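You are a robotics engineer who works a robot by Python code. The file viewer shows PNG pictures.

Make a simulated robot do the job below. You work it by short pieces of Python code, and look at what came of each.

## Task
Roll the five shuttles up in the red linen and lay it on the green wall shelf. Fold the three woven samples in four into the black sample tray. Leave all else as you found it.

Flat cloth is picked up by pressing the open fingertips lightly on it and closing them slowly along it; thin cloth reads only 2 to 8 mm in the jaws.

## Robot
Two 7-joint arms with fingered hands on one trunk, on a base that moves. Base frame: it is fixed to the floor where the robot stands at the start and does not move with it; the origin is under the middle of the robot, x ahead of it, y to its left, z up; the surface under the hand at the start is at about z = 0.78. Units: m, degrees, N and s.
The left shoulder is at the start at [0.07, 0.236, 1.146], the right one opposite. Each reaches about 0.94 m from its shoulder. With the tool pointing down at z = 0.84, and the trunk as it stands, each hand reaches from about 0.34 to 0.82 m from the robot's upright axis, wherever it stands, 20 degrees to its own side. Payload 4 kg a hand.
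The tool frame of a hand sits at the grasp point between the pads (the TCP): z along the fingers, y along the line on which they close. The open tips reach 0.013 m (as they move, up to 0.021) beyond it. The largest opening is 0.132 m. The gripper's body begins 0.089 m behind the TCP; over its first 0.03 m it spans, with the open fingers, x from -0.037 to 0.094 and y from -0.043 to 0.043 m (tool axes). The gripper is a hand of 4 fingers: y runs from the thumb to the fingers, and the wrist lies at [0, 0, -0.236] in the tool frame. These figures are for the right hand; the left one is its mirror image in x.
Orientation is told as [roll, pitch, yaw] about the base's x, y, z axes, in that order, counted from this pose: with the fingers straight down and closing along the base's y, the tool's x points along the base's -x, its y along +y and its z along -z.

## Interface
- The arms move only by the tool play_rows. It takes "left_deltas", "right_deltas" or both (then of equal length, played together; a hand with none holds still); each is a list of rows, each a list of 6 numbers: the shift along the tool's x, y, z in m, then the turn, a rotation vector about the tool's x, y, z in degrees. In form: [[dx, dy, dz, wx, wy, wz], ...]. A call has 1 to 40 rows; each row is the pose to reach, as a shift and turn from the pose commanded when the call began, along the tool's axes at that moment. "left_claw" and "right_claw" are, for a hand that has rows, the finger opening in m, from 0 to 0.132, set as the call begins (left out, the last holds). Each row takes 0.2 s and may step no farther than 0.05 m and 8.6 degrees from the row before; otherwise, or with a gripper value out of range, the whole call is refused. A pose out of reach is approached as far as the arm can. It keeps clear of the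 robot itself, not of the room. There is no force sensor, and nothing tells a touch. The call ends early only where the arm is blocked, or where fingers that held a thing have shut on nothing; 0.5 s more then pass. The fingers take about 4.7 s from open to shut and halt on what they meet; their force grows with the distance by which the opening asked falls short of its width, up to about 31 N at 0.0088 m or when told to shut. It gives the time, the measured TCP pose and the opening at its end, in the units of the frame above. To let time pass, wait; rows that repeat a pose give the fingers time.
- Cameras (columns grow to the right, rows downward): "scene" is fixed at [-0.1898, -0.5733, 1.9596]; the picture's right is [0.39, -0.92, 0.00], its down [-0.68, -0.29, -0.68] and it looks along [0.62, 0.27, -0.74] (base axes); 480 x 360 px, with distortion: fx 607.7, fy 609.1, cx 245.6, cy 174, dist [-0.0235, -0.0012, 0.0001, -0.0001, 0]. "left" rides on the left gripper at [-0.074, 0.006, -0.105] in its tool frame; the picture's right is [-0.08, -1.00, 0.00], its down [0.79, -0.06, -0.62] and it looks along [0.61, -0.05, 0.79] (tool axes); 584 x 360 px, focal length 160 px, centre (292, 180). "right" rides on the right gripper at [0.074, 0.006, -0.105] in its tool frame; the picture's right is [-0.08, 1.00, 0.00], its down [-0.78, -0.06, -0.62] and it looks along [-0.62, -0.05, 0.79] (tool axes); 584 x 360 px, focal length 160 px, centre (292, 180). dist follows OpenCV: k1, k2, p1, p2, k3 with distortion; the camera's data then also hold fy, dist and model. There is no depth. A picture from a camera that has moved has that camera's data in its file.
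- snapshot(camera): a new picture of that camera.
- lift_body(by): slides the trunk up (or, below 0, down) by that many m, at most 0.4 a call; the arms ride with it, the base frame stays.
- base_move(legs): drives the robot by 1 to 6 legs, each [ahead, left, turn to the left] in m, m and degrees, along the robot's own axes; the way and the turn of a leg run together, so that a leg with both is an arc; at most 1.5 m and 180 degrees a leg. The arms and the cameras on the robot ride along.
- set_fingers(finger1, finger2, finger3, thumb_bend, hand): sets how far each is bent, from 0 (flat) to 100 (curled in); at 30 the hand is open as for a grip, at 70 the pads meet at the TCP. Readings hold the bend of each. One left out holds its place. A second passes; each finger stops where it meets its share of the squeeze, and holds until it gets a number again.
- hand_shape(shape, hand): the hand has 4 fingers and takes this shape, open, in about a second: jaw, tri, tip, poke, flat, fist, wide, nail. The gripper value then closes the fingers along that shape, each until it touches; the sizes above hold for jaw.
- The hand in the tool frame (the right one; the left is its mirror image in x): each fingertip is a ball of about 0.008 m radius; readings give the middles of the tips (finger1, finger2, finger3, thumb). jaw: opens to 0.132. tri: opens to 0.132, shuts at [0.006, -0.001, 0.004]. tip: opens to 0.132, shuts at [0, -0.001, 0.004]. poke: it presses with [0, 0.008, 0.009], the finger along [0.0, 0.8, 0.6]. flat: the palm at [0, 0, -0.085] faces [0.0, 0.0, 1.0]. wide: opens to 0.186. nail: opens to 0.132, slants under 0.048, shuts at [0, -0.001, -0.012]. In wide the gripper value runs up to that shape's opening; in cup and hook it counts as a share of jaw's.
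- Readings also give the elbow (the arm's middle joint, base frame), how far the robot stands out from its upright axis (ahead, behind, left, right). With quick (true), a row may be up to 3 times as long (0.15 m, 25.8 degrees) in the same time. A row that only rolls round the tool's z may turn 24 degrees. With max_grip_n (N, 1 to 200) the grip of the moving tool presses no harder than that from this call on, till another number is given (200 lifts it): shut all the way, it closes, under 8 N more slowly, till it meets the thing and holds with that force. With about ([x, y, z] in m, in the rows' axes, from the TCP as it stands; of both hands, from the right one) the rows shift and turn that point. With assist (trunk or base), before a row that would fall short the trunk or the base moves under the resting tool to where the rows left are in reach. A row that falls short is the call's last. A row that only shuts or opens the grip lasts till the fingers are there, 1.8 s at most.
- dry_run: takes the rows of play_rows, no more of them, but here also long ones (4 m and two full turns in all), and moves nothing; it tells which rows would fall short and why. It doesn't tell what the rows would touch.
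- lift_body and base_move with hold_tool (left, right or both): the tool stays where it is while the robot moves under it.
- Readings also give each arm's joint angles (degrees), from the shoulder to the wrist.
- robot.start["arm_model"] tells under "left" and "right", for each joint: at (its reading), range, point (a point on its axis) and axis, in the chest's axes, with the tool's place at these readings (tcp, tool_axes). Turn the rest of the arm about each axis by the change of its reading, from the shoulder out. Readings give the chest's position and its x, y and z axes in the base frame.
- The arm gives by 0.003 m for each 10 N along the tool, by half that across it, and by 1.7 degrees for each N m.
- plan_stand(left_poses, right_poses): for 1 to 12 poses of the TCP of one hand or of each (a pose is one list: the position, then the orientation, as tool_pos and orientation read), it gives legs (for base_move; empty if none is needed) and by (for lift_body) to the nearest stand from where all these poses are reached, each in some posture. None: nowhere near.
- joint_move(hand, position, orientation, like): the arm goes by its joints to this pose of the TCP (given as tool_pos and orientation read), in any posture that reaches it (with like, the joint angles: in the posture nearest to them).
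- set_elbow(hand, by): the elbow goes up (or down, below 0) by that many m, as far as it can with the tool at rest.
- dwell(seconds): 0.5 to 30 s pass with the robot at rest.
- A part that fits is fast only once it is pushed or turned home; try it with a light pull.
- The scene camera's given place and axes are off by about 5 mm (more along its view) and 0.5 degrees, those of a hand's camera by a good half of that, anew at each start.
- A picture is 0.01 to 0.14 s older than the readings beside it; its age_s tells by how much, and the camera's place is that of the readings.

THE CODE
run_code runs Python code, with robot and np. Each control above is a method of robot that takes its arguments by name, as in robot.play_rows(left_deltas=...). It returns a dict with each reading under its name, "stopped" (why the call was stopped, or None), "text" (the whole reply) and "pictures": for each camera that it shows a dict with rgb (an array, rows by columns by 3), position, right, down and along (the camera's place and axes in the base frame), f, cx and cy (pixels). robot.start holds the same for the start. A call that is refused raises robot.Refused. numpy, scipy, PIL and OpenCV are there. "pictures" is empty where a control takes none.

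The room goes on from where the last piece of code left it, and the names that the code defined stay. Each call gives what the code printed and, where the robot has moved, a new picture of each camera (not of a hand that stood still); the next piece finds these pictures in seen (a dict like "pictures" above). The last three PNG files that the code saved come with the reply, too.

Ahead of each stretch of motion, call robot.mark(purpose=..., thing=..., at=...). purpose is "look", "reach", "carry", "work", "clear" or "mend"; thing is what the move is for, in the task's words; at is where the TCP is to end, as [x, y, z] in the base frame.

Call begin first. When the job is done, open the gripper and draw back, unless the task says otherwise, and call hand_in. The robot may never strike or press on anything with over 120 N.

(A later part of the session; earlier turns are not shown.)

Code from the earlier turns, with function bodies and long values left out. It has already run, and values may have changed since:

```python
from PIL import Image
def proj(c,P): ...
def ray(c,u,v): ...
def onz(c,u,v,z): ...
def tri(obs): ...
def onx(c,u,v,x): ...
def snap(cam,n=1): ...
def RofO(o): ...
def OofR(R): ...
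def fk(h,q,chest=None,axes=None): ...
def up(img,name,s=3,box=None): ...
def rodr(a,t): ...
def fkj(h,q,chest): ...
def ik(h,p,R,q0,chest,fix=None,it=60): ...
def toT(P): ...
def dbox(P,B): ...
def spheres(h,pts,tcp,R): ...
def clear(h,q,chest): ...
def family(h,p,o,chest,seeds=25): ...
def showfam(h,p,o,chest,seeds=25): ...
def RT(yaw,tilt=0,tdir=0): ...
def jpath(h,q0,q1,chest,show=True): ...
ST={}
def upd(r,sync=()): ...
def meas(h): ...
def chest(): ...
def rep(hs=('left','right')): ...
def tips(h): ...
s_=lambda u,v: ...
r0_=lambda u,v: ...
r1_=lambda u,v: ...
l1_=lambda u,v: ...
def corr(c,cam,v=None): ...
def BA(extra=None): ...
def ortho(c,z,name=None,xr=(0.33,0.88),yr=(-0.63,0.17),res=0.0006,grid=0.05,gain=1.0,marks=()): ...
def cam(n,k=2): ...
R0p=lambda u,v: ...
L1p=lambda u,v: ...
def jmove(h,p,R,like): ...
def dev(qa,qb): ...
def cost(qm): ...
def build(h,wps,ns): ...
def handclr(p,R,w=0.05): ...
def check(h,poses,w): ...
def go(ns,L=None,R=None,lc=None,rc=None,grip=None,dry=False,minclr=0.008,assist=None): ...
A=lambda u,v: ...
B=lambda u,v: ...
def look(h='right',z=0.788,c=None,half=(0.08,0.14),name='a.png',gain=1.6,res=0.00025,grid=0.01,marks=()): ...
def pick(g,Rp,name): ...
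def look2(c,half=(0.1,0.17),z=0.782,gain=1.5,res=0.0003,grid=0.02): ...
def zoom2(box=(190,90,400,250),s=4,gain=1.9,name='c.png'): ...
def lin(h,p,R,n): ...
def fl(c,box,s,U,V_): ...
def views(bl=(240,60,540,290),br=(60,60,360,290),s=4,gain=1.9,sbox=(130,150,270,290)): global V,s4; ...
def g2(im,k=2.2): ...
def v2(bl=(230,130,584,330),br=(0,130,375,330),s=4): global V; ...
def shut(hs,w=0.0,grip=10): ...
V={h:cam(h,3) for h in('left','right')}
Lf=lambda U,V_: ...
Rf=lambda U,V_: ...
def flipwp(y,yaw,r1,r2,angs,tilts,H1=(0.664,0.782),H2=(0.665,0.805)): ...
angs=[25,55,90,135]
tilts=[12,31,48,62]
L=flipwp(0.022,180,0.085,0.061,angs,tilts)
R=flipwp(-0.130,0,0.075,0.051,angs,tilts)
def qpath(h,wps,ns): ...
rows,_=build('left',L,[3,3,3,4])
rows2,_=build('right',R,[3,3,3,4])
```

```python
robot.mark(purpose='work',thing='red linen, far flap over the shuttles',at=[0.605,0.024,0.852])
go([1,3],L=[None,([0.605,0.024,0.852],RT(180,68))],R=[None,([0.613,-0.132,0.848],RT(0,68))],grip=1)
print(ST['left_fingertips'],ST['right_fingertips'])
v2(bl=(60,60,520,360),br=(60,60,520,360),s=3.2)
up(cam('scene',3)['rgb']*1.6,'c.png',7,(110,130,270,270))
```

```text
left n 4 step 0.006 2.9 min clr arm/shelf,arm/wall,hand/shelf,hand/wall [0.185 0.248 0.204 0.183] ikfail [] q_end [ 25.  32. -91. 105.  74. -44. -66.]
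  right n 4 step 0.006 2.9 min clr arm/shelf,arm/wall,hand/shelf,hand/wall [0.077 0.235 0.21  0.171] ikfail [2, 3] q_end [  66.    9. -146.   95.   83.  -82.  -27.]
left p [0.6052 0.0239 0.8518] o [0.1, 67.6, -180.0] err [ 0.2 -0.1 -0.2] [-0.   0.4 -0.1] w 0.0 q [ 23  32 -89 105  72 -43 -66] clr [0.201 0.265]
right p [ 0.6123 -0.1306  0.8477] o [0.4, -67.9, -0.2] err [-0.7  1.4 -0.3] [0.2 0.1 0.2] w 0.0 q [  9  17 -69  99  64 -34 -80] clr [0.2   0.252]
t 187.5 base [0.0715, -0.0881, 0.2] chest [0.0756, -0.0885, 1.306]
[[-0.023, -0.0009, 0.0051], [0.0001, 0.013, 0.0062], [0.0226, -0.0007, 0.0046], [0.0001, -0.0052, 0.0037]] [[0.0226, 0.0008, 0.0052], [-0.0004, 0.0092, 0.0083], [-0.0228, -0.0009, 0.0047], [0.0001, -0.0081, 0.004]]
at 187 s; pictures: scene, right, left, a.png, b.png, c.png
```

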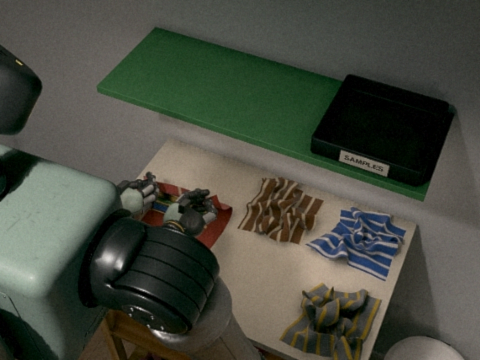

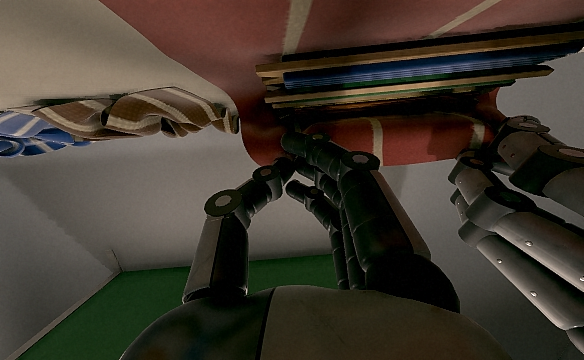

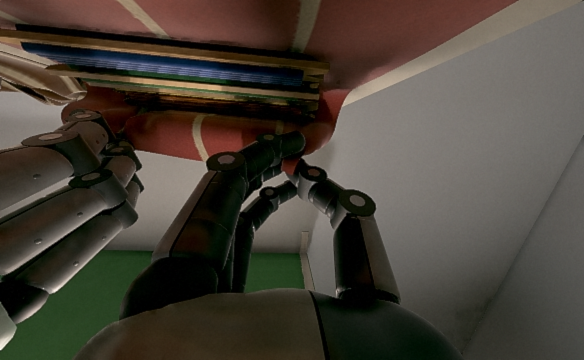

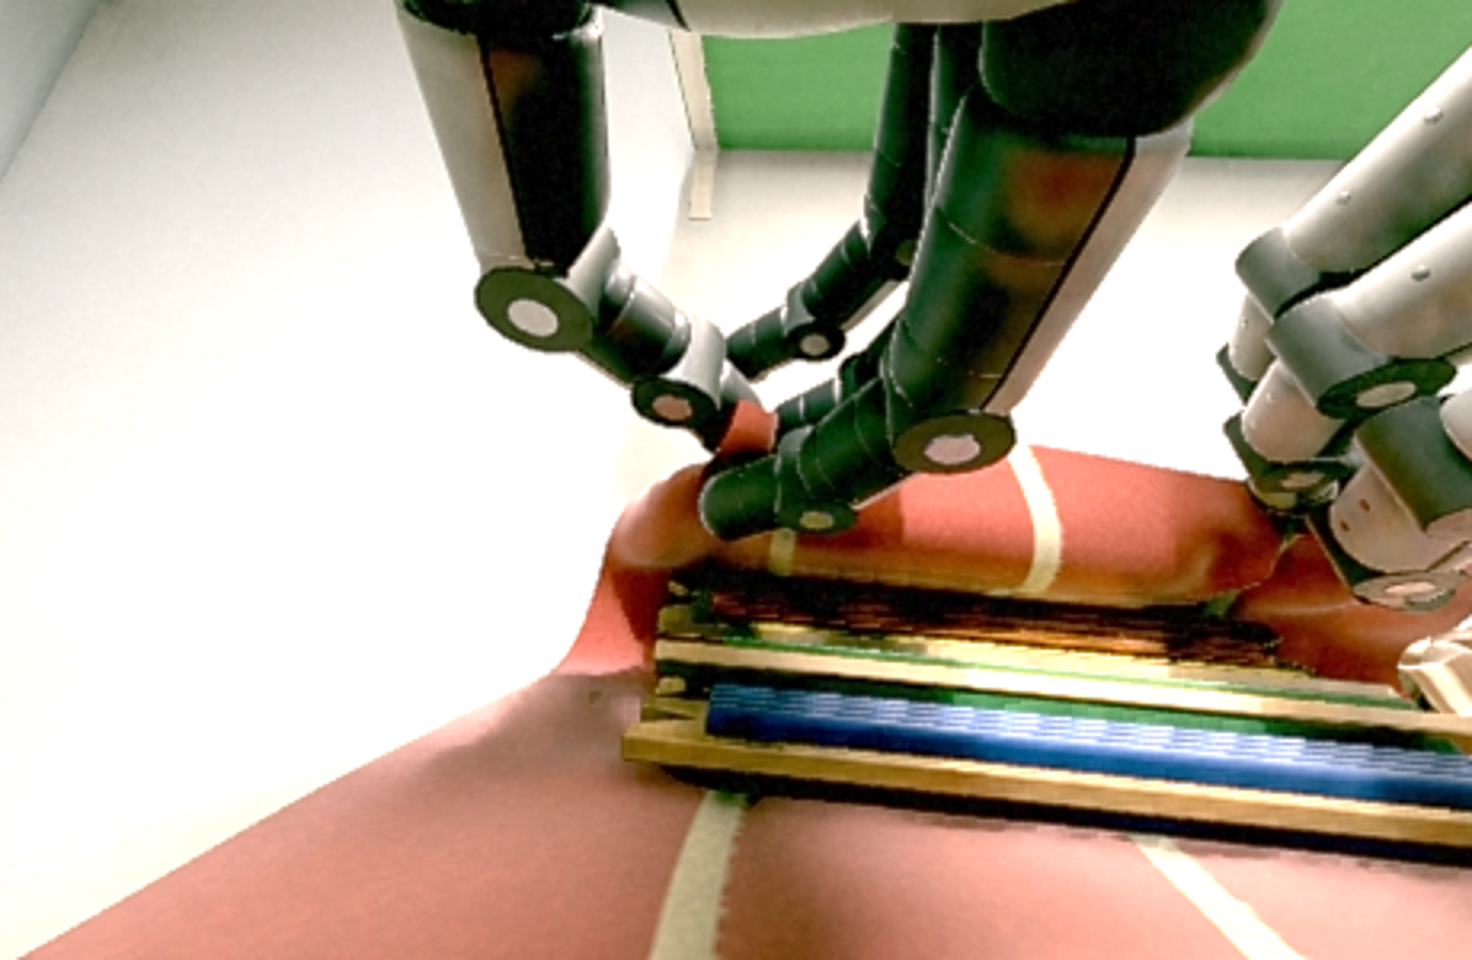

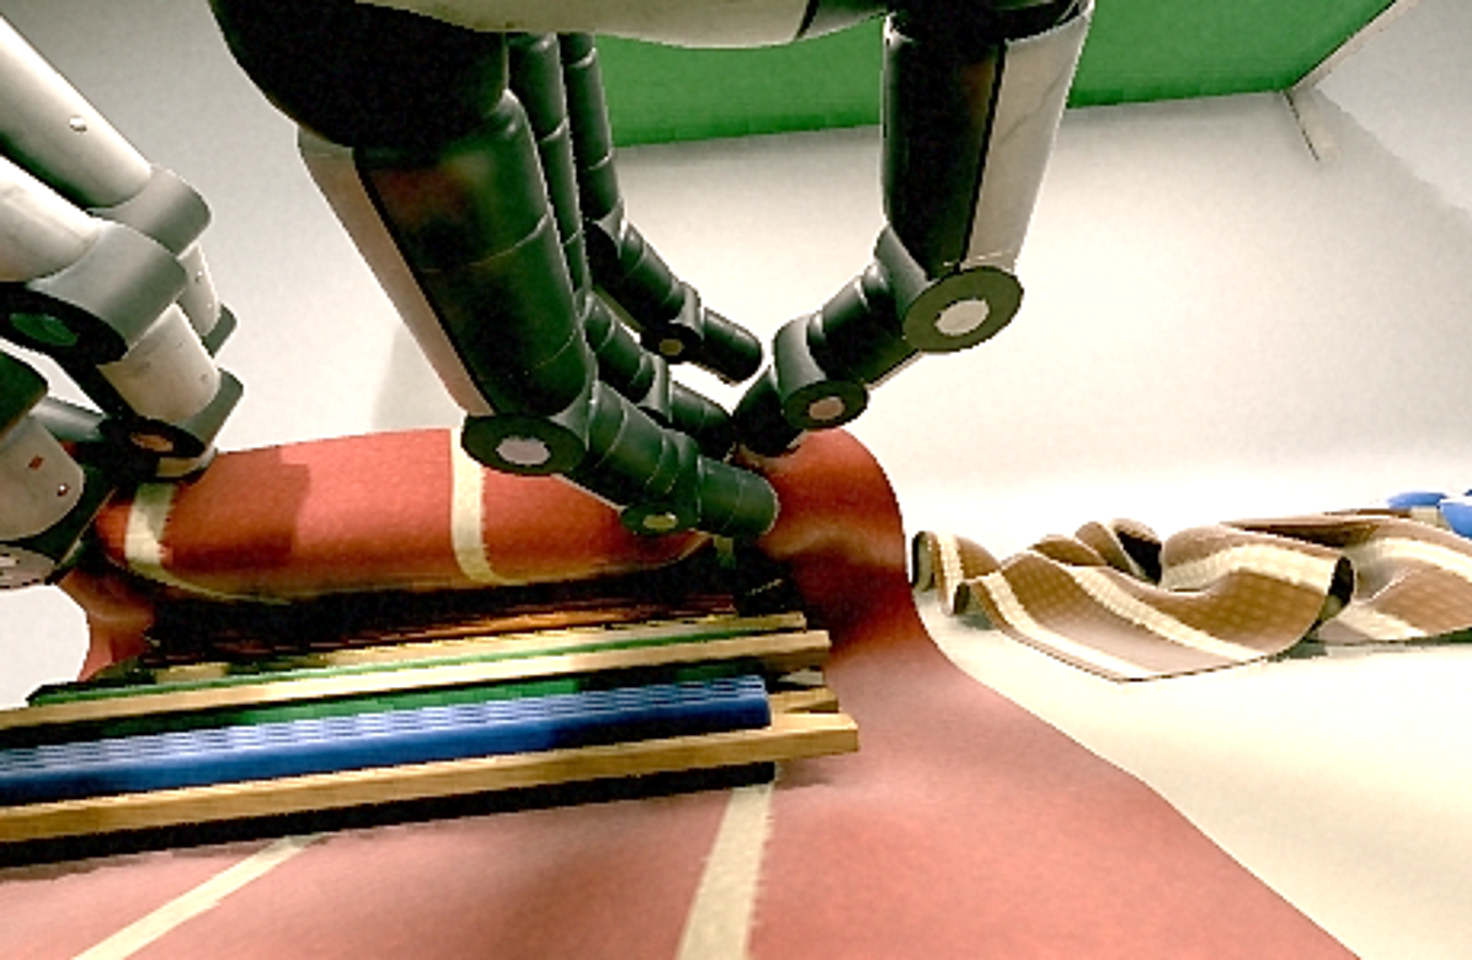

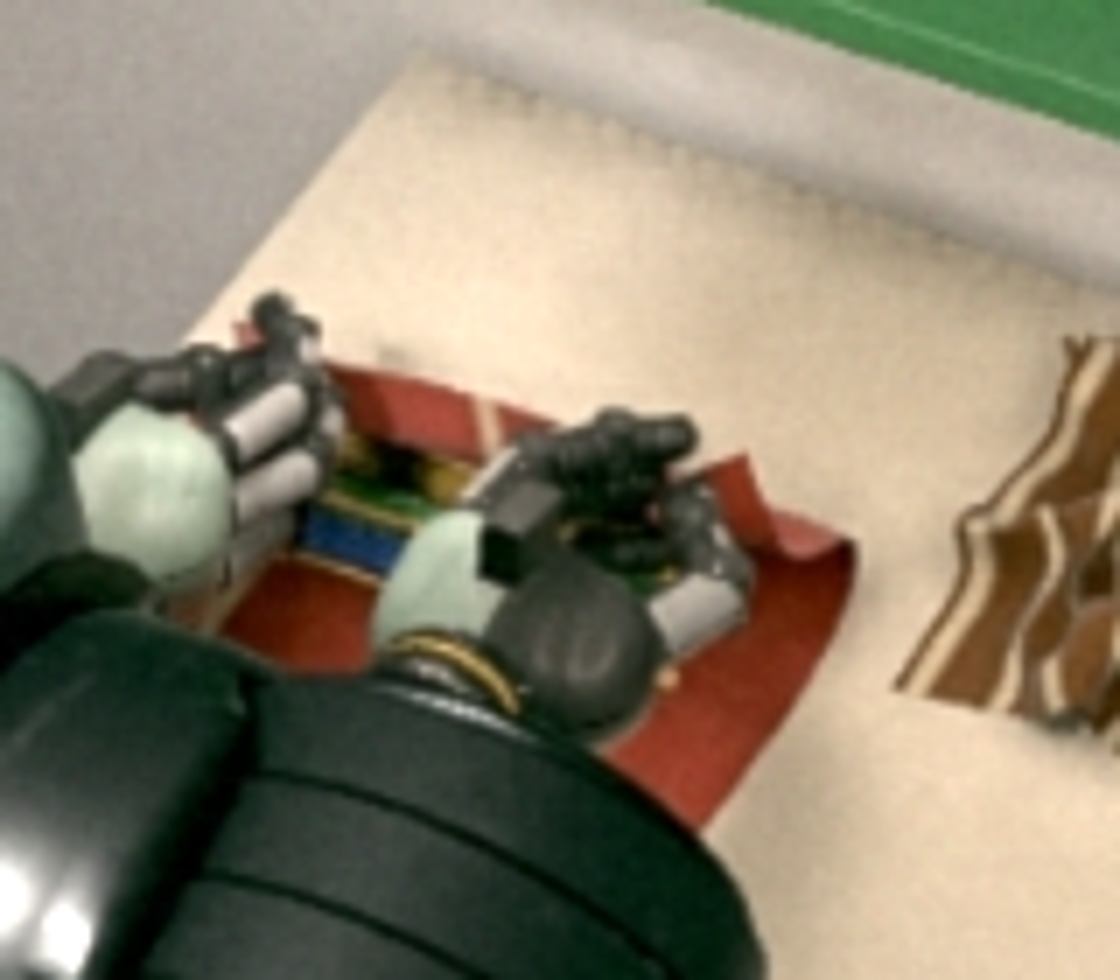

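```python
robot.mark(purpose='clear',thing='red linen, far flap',at=[0.56,0.03,0.858])
go([2,4],L=[([0.596,0.025,0.852],RT(180,68)),([0.56,0.032,0.858],RT(180,56))],R=[([0.604,-0.133,0.849],RT(0,68)),([0.565,-0.142,0.856],RT(0,56))],lc=0.04,rc=0.04,grip=10)
v2(bl=(60,60,520,360),br=(60,60,520,360),s=3.2)
up(cam('scene',3)['rgb']*1.6,'c.png',7,(110,130,270,270))
```

```text
left n 6 step 0.012 4.1 min clr arm/shelf,arm/wall,hand/shelf,hand/wall [0.194 0.267 0.206 0.201] ikfail [] q_end [ 21.  35. -87. 117.  76. -56. -76.]
  right n 6 step 0.014 4.1 min clr arm/shelf,arm/wall,hand/shelf,hand/wall [0.19  0.254 0.204 0.187] ikfail [] q_end [  6.  18. -68. 112.  71. -48. -93.]
left p [0.5603 0.0325 0.8586] o [0.2, 56.2, -179.9] err [0.3 0.5 0.6] [-0.1 -0.2 -0.1] w 0.039 q [ 15  34 -80 118  72 -53 -78] clr [0.193 0.302]
right p [ 0.5648 -0.1411  0.8564] o [0.1, -56.0, 0.0] err [-0.2  0.9  0.4] [0.1 0.  0.1] w 0.0381 q [  6  18 -68 111  71 -47 -93] clr [0.189 0.291]
t 189.1 base [0.0715, -0.0881, 0.2] chest [0.0751, -0.0886, 1.3057]
at 189 s; pictures: scene, right, left, a.png, b.png, c.png
```

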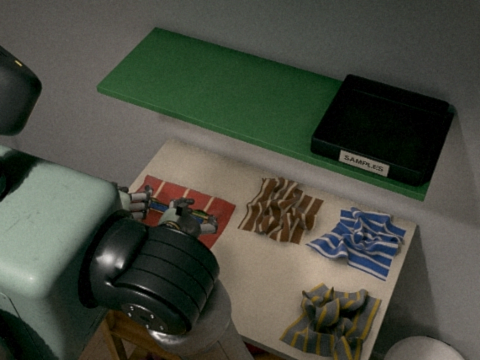

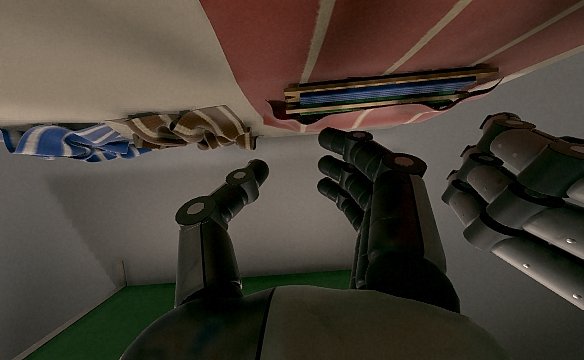

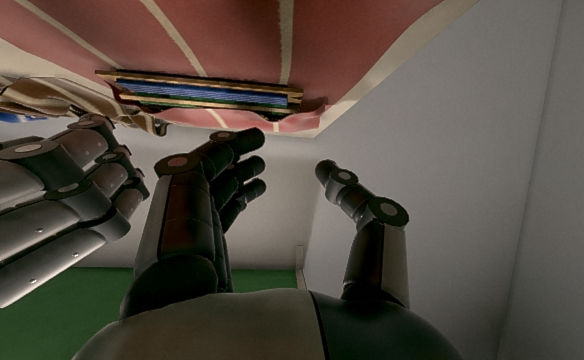

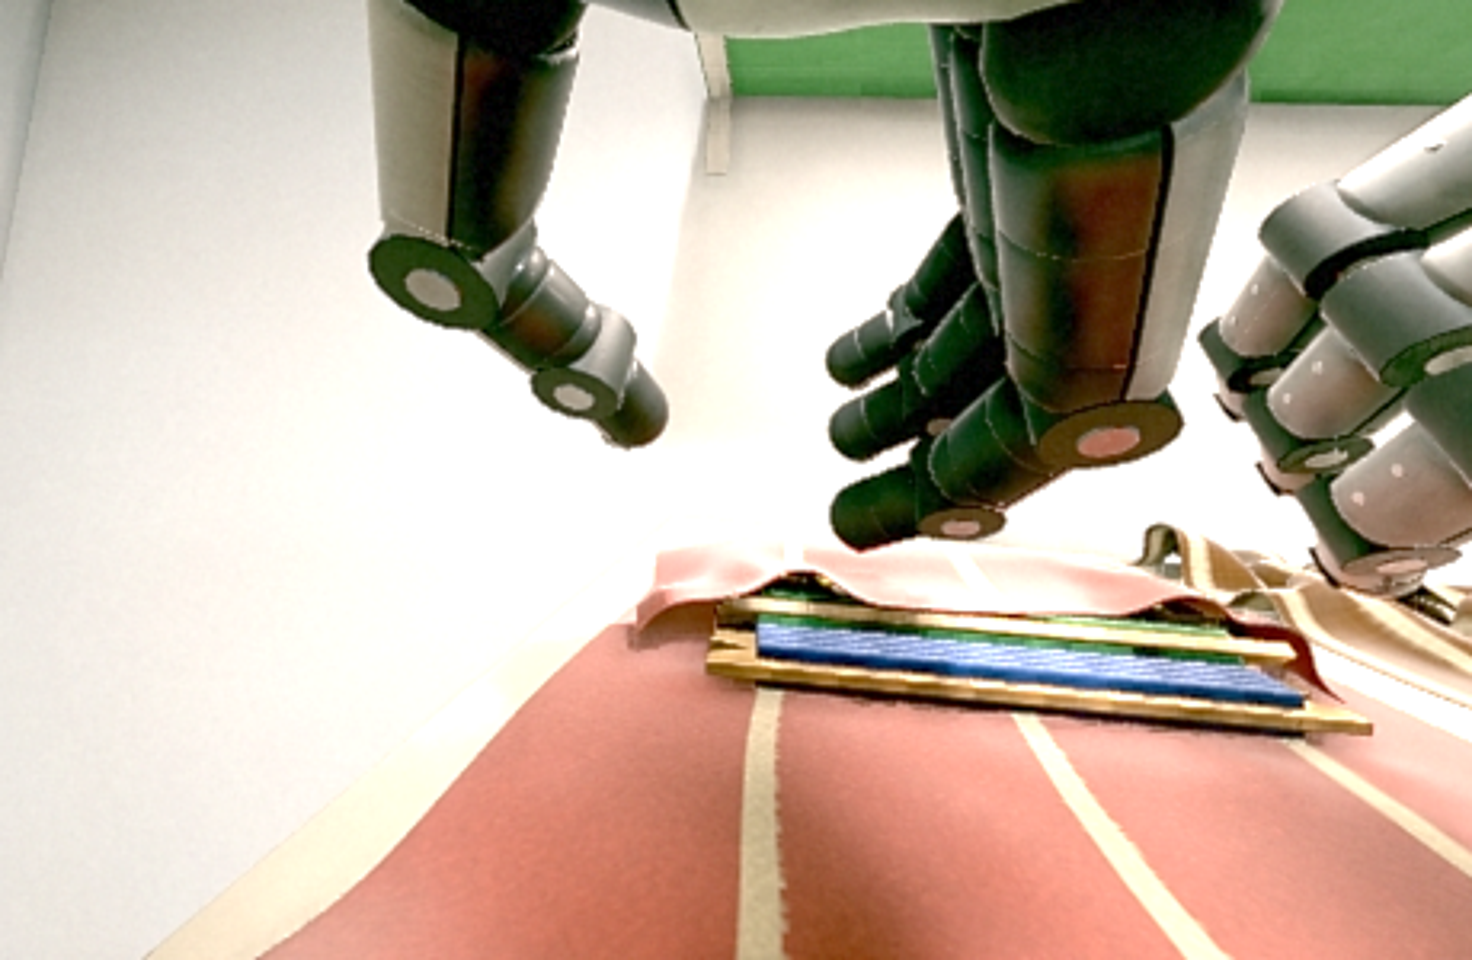

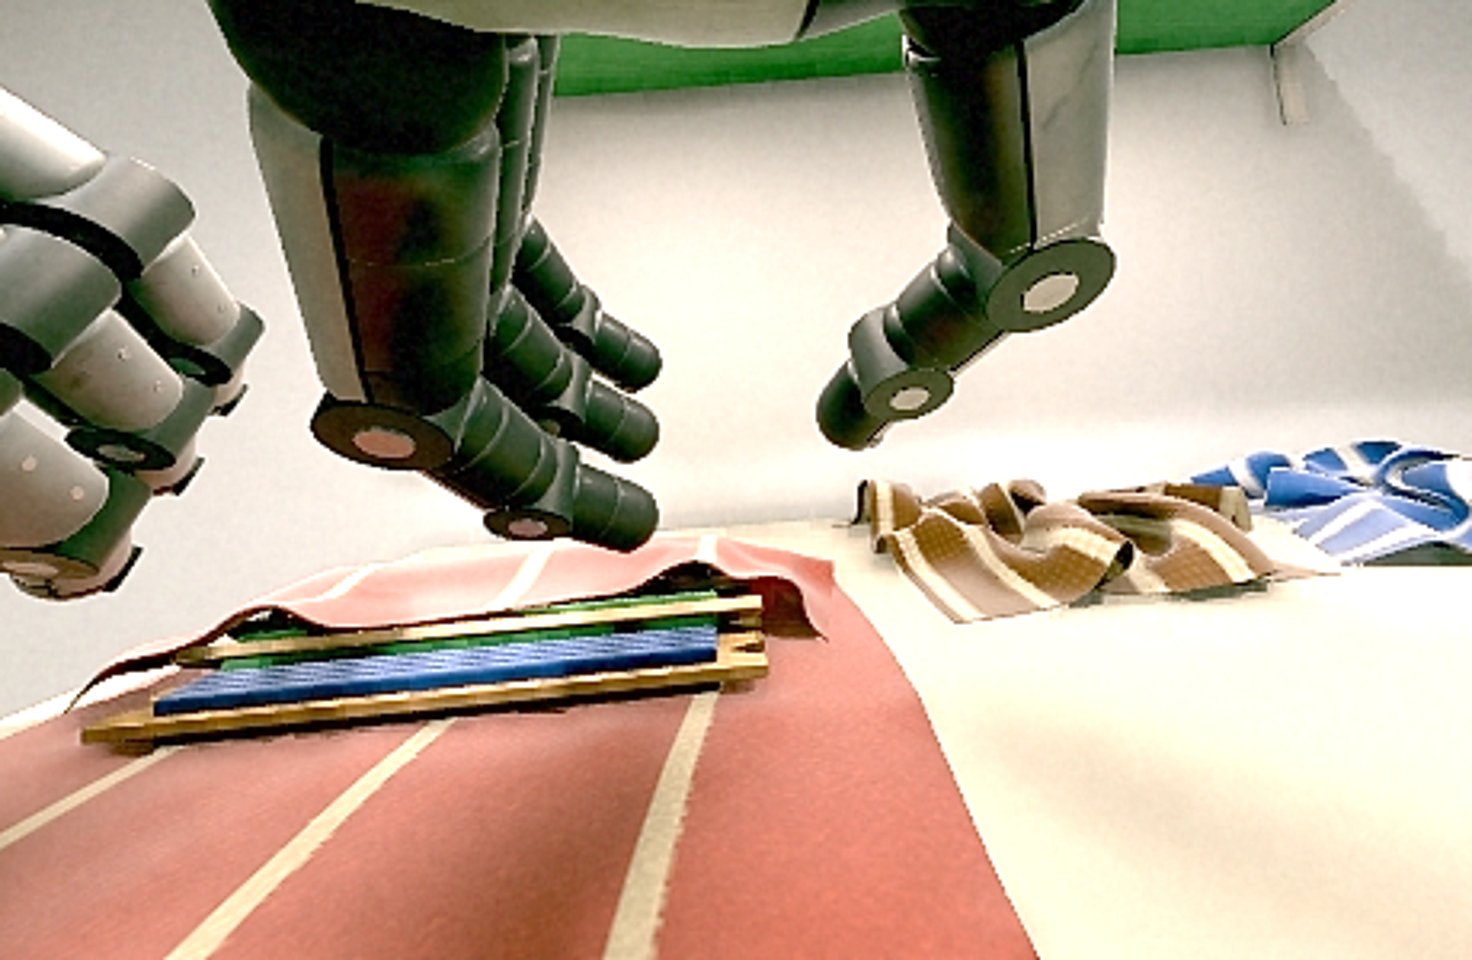

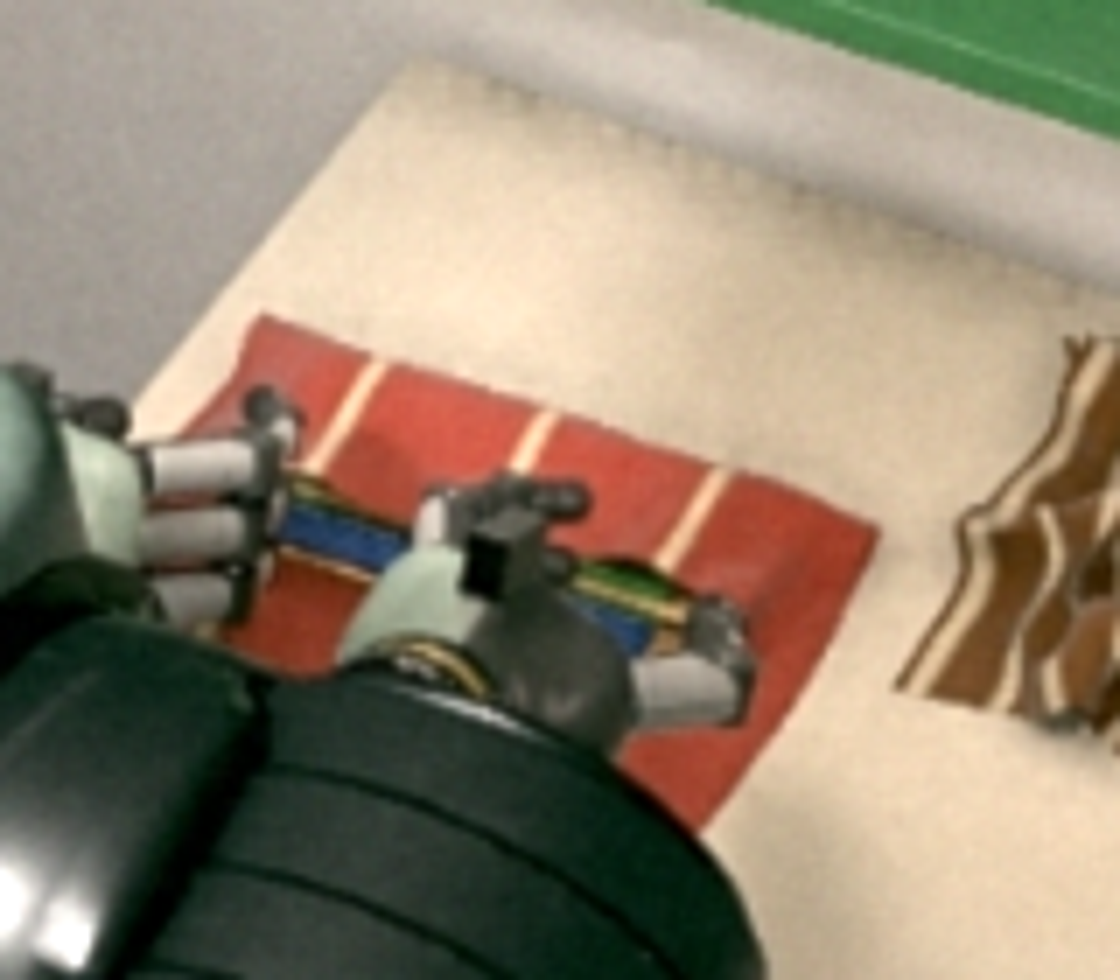

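```python
B=(60,60,520,360); s=3.2
def T2(l,r): 
    p,e=tri([fl(V['left'],B,s,*l),fl(V['right'],B,s,*r)]); return p.round(4),np.round(e,4)
print('blue L near tip',T2((707,662),(82,738)))
print('blue R near tip',T2((1370,724),(767,660)))
print('green L top',T2((718,603),(178,657)))
print('green R top',T2((1295,650),(760,600)))
print('inner corner L',T2((635,648),(65,715)))
print('inner corner R',T2((1342,703),(828,640)))
sc=cam('scene',4)
ortho(sc,0.80,'a.png',xr=(0.52,0.74),yr=(-0.22,0.12),res=0.0003,grid=0.02,gain=1.7)
L=[([0.50,0.04,0.845],RT(180,30)),([0.445,0.045,0.822],RT(180,8))]
R=[([0.50,-0.142,0.845],RT(0,30)),([0.44,-0.142,0.822],RT(0,8))]
go([5,5],L=L,R=R,dry=True)
```

```text
blue L near tip (array([0.5881, 0.0408, 0.7827]), array([0.0029, 0.0029]))
blue R near tip (array([ 0.5911, -0.1456,  0.7828]), array([0.0003, 0.0003]))
green L top (array([0.6115, 0.0403, 0.7924]), array([0.002, 0.002]))
green R top (array([ 0.6112, -0.1458,  0.7937]), array([0.0009, 0.0009]))
inner corner L (array([0.6043, 0.0658, 0.7798]), array([0.001, 0.001]))
inner corner R (array([ 0.6198, -0.169 ,  0.775 ]), array([0.0007, 0.0007]))
  left n 10 step 0.016 6.8 min clr arm/shelf,arm/wall,hand/shelf,hand/wall [0.148 0.303 0.206 0.242] ikfail [] q_end [  21.   32.  -73.  121.   80. -112.  -95.]
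  right n 10 step 0.017 6.8 min clr arm/shelf,arm/wall,hand/shelf,hand/wall [0.169 0.293 0.203 0.231] ikfail [5, 6, 7, 8, 9] q_end [ -20.  -22.  -28.  115.   83.  -60. -160.]
DRY: right hand would fall short: row 5, 6, 7, 8, 9, 10 (row 5: the arm would meet the robot's body; short by 0.012 m and 5.0 degrees; another posture of the arm reaches the last pose; with assist the robot looks for a place from which the rows are in reach)
left fingertips at the last pose, as now bent (base frame): [[0.423, 0.017, 0.814], [0.446, 0.017, 0.816], [0.469, 0.017, 0.82], [0.446, 0.075, 0.818]]
right fingertips at the last pose, as now bent (base frame): [[0.418, -0.113, 0.813], [0.441, -0.113, 0.816], [0.463, -0.113, 0.819], [0.44, -0.17, 0.818]]
at 189 s; pictures: scene, a.png
```

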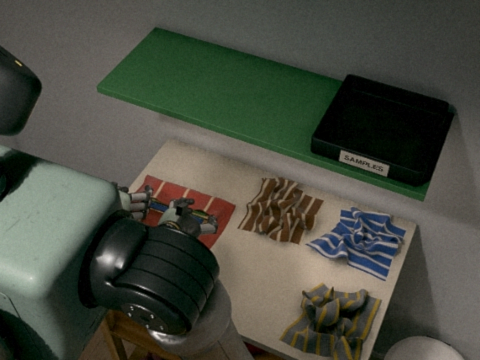

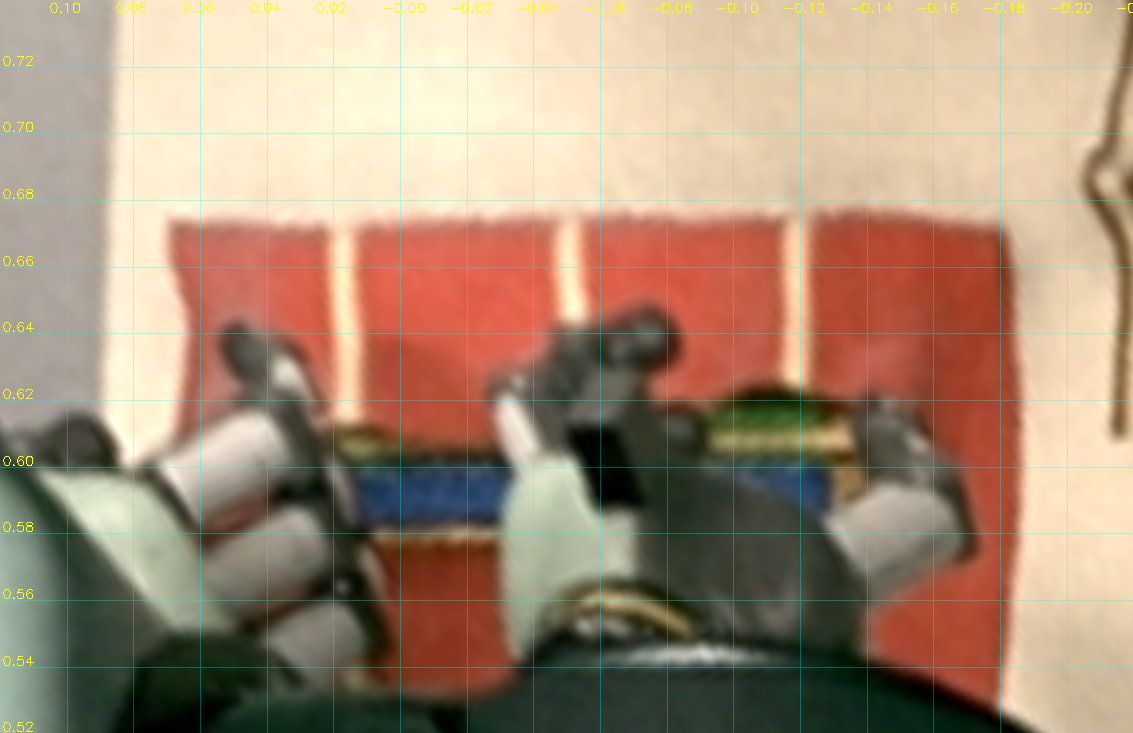

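```python
for mid,tm in (((0.56,-0.15,0.85),15),((0.53,-0.19,0.85),20),((0.58,-0.18,0.845),12)):
    R=[(list(mid),RT(0,tm)),([0.44,-0.142,0.822],RT(0,8))]
    print(mid,tm); go([7,5],R=R,dry=True)
print(robot.plan_stand(right_poses=[[0.43,-0.12,0.792,0,0,0],[0.70,-0.125,0.82,0,0,0]],left_poses=[[0.44,0.03,0.792,0,0,180],[0.70,0.025,0.82,0,0,180]])['text'][:300])
```

```text
(0.56, -0.15, 0.85) 15
  right n 12 step 0.036 8.2 min clr arm/shelf,arm/wall,hand/shelf,hand/wall [0.053 0.243 0.178 0.223] ikfail [] q_end [  27.   23.  -82.  116.   76. -113.  -83.]
(0.53, -0.19, 0.85) 20
  right n 12 step 0.030 6.9 min clr arm/shelf,arm/wall,hand/shelf,hand/wall [0.127 0.279 0.184 0.227] ikfail [5, 6, 7, 8, 9, 10, 11] q_end [ -21.  -22.  -24.  119.   83.  -64. -171.]
(0.58, -0.18, 0.845) 12
  right n 12 step 0.043 9.0 min clr arm/shelf,arm/wall,hand/shelf,hand/wall [0.027 0.217 0.179 0.205] ikfail [] q_end [  26.   23.  -80.  116.   74. -113.  -82.]
legs: []
by: -0.2
at 189 s; pictures: scene
```

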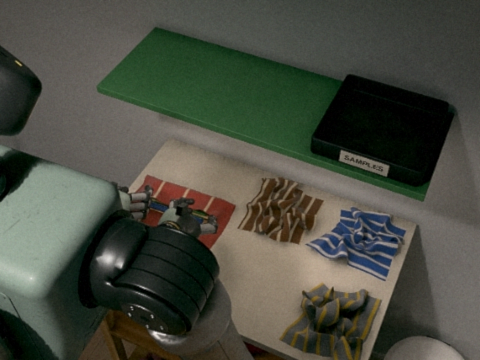

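```python
showfam('right',[0.432,-0.125,0.792],[0,0,0],chest(),seeds=14)
showfam('left',[0.44,0.03,0.792],[0,0,180],chest(),seeds=14)
L=[([0.545,0.04,0.85],RT(180,17)),([0.455,0.045,0.822],RT(180,7))]
R=[([0.555,-0.148,0.85],RT(0,17)),([0.45,-0.142,0.822],RT(0,7))]
go([7,5],L=L,R=R,dry=True)
qpath('left',L,[7,5]); qpath('right',R,[7,5])
```

```text
right [0.432, -0.125, 0.792] [0, 0, 0] [ 0.0751 -0.0886  1.3057]
   [  -5.    2.  -33.  112.   -3. -106.  -54.] elb [ 0.14 -0.32  0.96] j5 [ 0.37 -0.17  1.01] [0.137 0.349]
   [  -9.  -16.  -11.  109.  -55. -111.  -28.] elb [ 0.12 -0.22  0.97] j5 [ 0.4  -0.19  1.  ] [0.137 0.348]
   [ 63.  19. -97. 105. -81. -29.  86.] elb [ 0.44 -0.4   1.15] j5 [ 0.47 -0.13  1.1 ] [0.077 0.313]
   [  66.   18. -101.  106.  -78.  -27.   87.] elb [ 0.45 -0.4   1.16] j5 [ 0.47 -0.13  1.1 ] [0.078 0.315]
   [  67.   18. -102.  106.  -77.  -26.   87.] elb [ 0.45 -0.4   1.17] j5 [ 0.47 -0.13  1.1 ] [0.076 0.313]
   [  88.    7. -129.  109.  -53.  -13.   98.] elb [ 0.49 -0.34  1.28] j5 [ 0.45 -0.12  1.1 ] [0.079 0.279]
left [0.44, 0.03, 0.792] [0, 0, 180] [ 0.0751 -0.0886  1.3057]
   [ -10.  -20.    6.  113.  -61. -112.  -40.] elb [0.12 0.03 0.98] j5 [0.39 0.09 1.  ] [0.135 0.346]
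   [ -10.  -22.    7.  113.  -64. -112.  -39.] elb [0.12 0.02 0.98] j5 [0.39 0.09 1.  ] [0.135 0.346]
   [ 59.  32. -92. 111. -82. -31.  77.] elb [0.41 0.31 1.15] j5 [0.48 0.04 1.1 ] [0.074 0.31 ]
   [ 62.  32. -96. 111. -79. -29.  78.] elb [0.42 0.31 1.16] j5 [0.48 0.04 1.1 ] [0.075 0.311]
   [  89.   21. -131.  114.  -51.  -17.   88.] elb [0.47 0.25 1.28] j5 [0.46 0.03 1.1 ] [0.085 0.315]
   [  90.   20. -132.  114.  -51.  -16.   88.] elb [0.48 0.25 1.28] j5 [0.46 0.03 1.1 ] [0.085 0.314]
  left n 12 step 0.027 7.6 min clr arm/shelf,arm/wall,hand/shelf,hand/wall [0.081 0.268 0.181 0.237] ikfail [] q_end [  -2.   20.  -40.  123.   36. -106.  -83.]
  right n 12 step 0.031 7.6 min clr arm/shelf,arm/wall,hand/shelf,hand/wall [0.066 0.251 0.179 0.225] ikfail [] q_end [  25.   22.  -77.  114.   74. -114.  -85.]
[ 16.  34. -79. 118.  72. -56. -79.] elbow [0.23 0.32 1.01] wrist [0.37 0.03 1.  ] [0.191 0.299] True
[ 17.  34. -77. 119.  69. -63. -78.] elbow [0.24 0.32 1.01] wrist [0.38 0.03 1.01] [0.18  0.296] True
[ 16.  34. -71. 121.  59. -72. -74.] elbow [0.24 0.32 1.01] wrist [0.4  0.03 1.03] [0.163 0.29 ] True
[  8.  30. -55. 122.  44. -80. -73.] elbow [0.21 0.3  0.99] wrist [0.42 0.04 1.05] [0.141 0.283] True
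[  5.  23. -44. 120.  37. -88. -79.] elbow [0.19 0.26 0.98] wrist [0.44 0.04 1.06] [0.117 0.276] True
[  5.  18. -40. 118.  36. -95. -83.] elbow [0.2  0.24 0.97] wrist [0.46 0.04 1.07] [0.094 0.27 ] True
[   6.   16.  -37.  117.   35. -100.  -85.] elbow [0.2  0.23 0.97] wrist [0.48 0.04 1.08] [0.081 0.268] True
[   5.   16.  -37.  117.   35. -103.  -86.] elbow [0.2  0.23 0.97] wrist [0.48 0.04 1.08] [0.082 0.275] True
[   4.   17.  -37.  118.   36. -105.  -85.] elbow [0.19 0.23 0.97] wrist [0.46 0.04 1.07] [0.094 0.294] True
[   1.   18.  -38.  120.   36. -106.  -84.] elbow [0.18 0.24 0.97] wrist [0.45 0.04 1.06] [0.112 0.316] True
[  -1.   19.  -39.  122.   36. -106.  -83.] elbow [0.16 0.25 0.97] wrist [0.43 0.04 1.06] [0.128 0.335] True
[  -2.   20.  -40.  123.   36. -106.  -83.] elbow [0.16 0.25 0.97] wrist [0.43 0.04 1.06] [0.134 0.343] True
[  6.  17. -67. 112.  71. -50. -94.] elbow [ 0.19 -0.4   0.97] wrist [ 0.37 -0.14  0.99] [0.185 0.288] True
[  7.  16. -65. 113.  73. -57. -98.] elbow [ 0.2  -0.39  0.97] wrist [ 0.38 -0.14  1.01] [0.174 0.284] True
[   9.   14.  -63.  113.   78.  -66. -106.] elbow [ 0.21 -0.38  0.97] wrist [ 0.4  -0.14  1.03] [0.155 0.278] True
[ 26.  21. -78. 111.  83. -85. -94.] elbow [ 0.3  -0.42  1.01] wrist [ 0.43 -0.15  1.05] [0.13 0.27] True
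[ 28.  20. -75. 110.  82. -96. -96.] elbow [ 0.31 -0.41  1.01] wrist [ 0.45 -0.15  1.06] [0.104 0.262] True
[  29.   18.  -71.  108.   80. -103.  -98.] elbow [ 0.32 -0.4   1.01] wrist [ 0.47 -0.15  1.07] [0.08  0.255] True
[  29.   17.  -69.  106.   79. -108.  -99.] elbow [ 0.32 -0.4   1.01] wrist [ 0.49 -0.15  1.08] [0.066 0.251] True
[  29.   18.  -70.  106.   78. -111.  -98.] elbow [ 0.32 -0.4   1.01] wrist [ 0.48 -0.15  1.08] [0.067 0.259] True
[  29.   19.  -72.  108.   78. -113.  -95.] elbow [ 0.32 -0.41  1.01] wrist [ 0.47 -0.15  1.07] [0.083 0.282] True
[  27.   20.  -74.  111.   76. -114.  -90.] elbow [ 0.31 -0.41  1.01] wrist [ 0.45 -0.14  1.06] [0.105 0.309] True
[  26.   21.  -76.  113.   74. -114.  -87.] elbow [ 0.3  -0.42  1.01] wrist [ 0.43 -0.14  1.06] [0.124 0.331] True
[  25.   22.  -77.  114.   74. -114.  -85.] elbow [ 0.29 -0.42  1.01] wrist [ 0.42 -0.14  1.06] [0.133 0.341] True
at 189 s; pictures: scene
```

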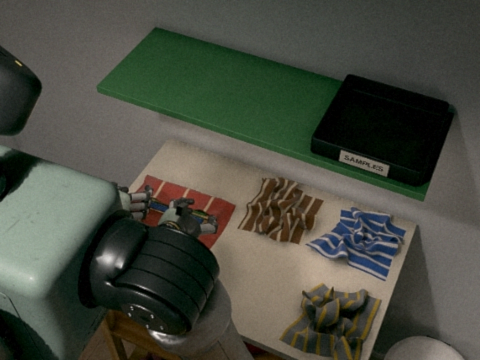

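```python
robot.mark(purpose='reach',thing='near edge of the red linen',at=[0.455,0.045,0.822])
go([7,5],L=L,R=R,lc=0.05,rc=0.05)
v2(bl=(100,100,500,360),br=(90,100,490,360),s=3.6)
a=ortho(V['left'],0.782,None,xr=(0.38,0.62),yr=(-0.06,0.13),res=0.0003,grid=0.01,gain=1.5,marks=list(tips('left')))
b=ortho(V['right'],0.782,None,xr=(0.38,0.62),yr=(-0.23,-0.04),res=0.0003,grid=0.01,gain=1.5,marks=list(tips('right')))
Image.fromarray(np.hstack([a,b])).save('c.png')
```

```text
left n 12 step 0.027 7.6 min clr arm/shelf,arm/wall,hand/shelf,hand/wall [0.081 0.268 0.181 0.237] ikfail [] q_end [  -2.   20.  -40.  123.   36. -106.  -83.]
  right n 12 step 0.031 7.6 min clr arm/shelf,arm/wall,hand/shelf,hand/wall [0.066 0.251 0.179 0.224] ikfail [] q_end [  25.   22.  -77.  114.   74. -114.  -85.]
left p [0.4553 0.0447 0.8218] o [0.2, 7.0, -180.0] err [ 0.3 -0.3 -0.2] [-0.2 -0.  -0. ] w 0.049 q [  -4   18  -37  123   33 -105  -82] clr [0.135 0.343]
right p [ 0.45   -0.141   0.8216] o [0.0, -7.2, -0.1] err [ 0.   1.  -0.4] [-0.  -0.2 -0.1] w 0.0487 q [  20   21  -71  115   64 -111  -81] clr [0.135 0.343]
t 192.6 base [0.0715, -0.0881, 0.2] chest [0.0756, -0.0888, 1.3059]
at 193 s; pictures: scene, right, left, a.png, b.png, c.png
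```

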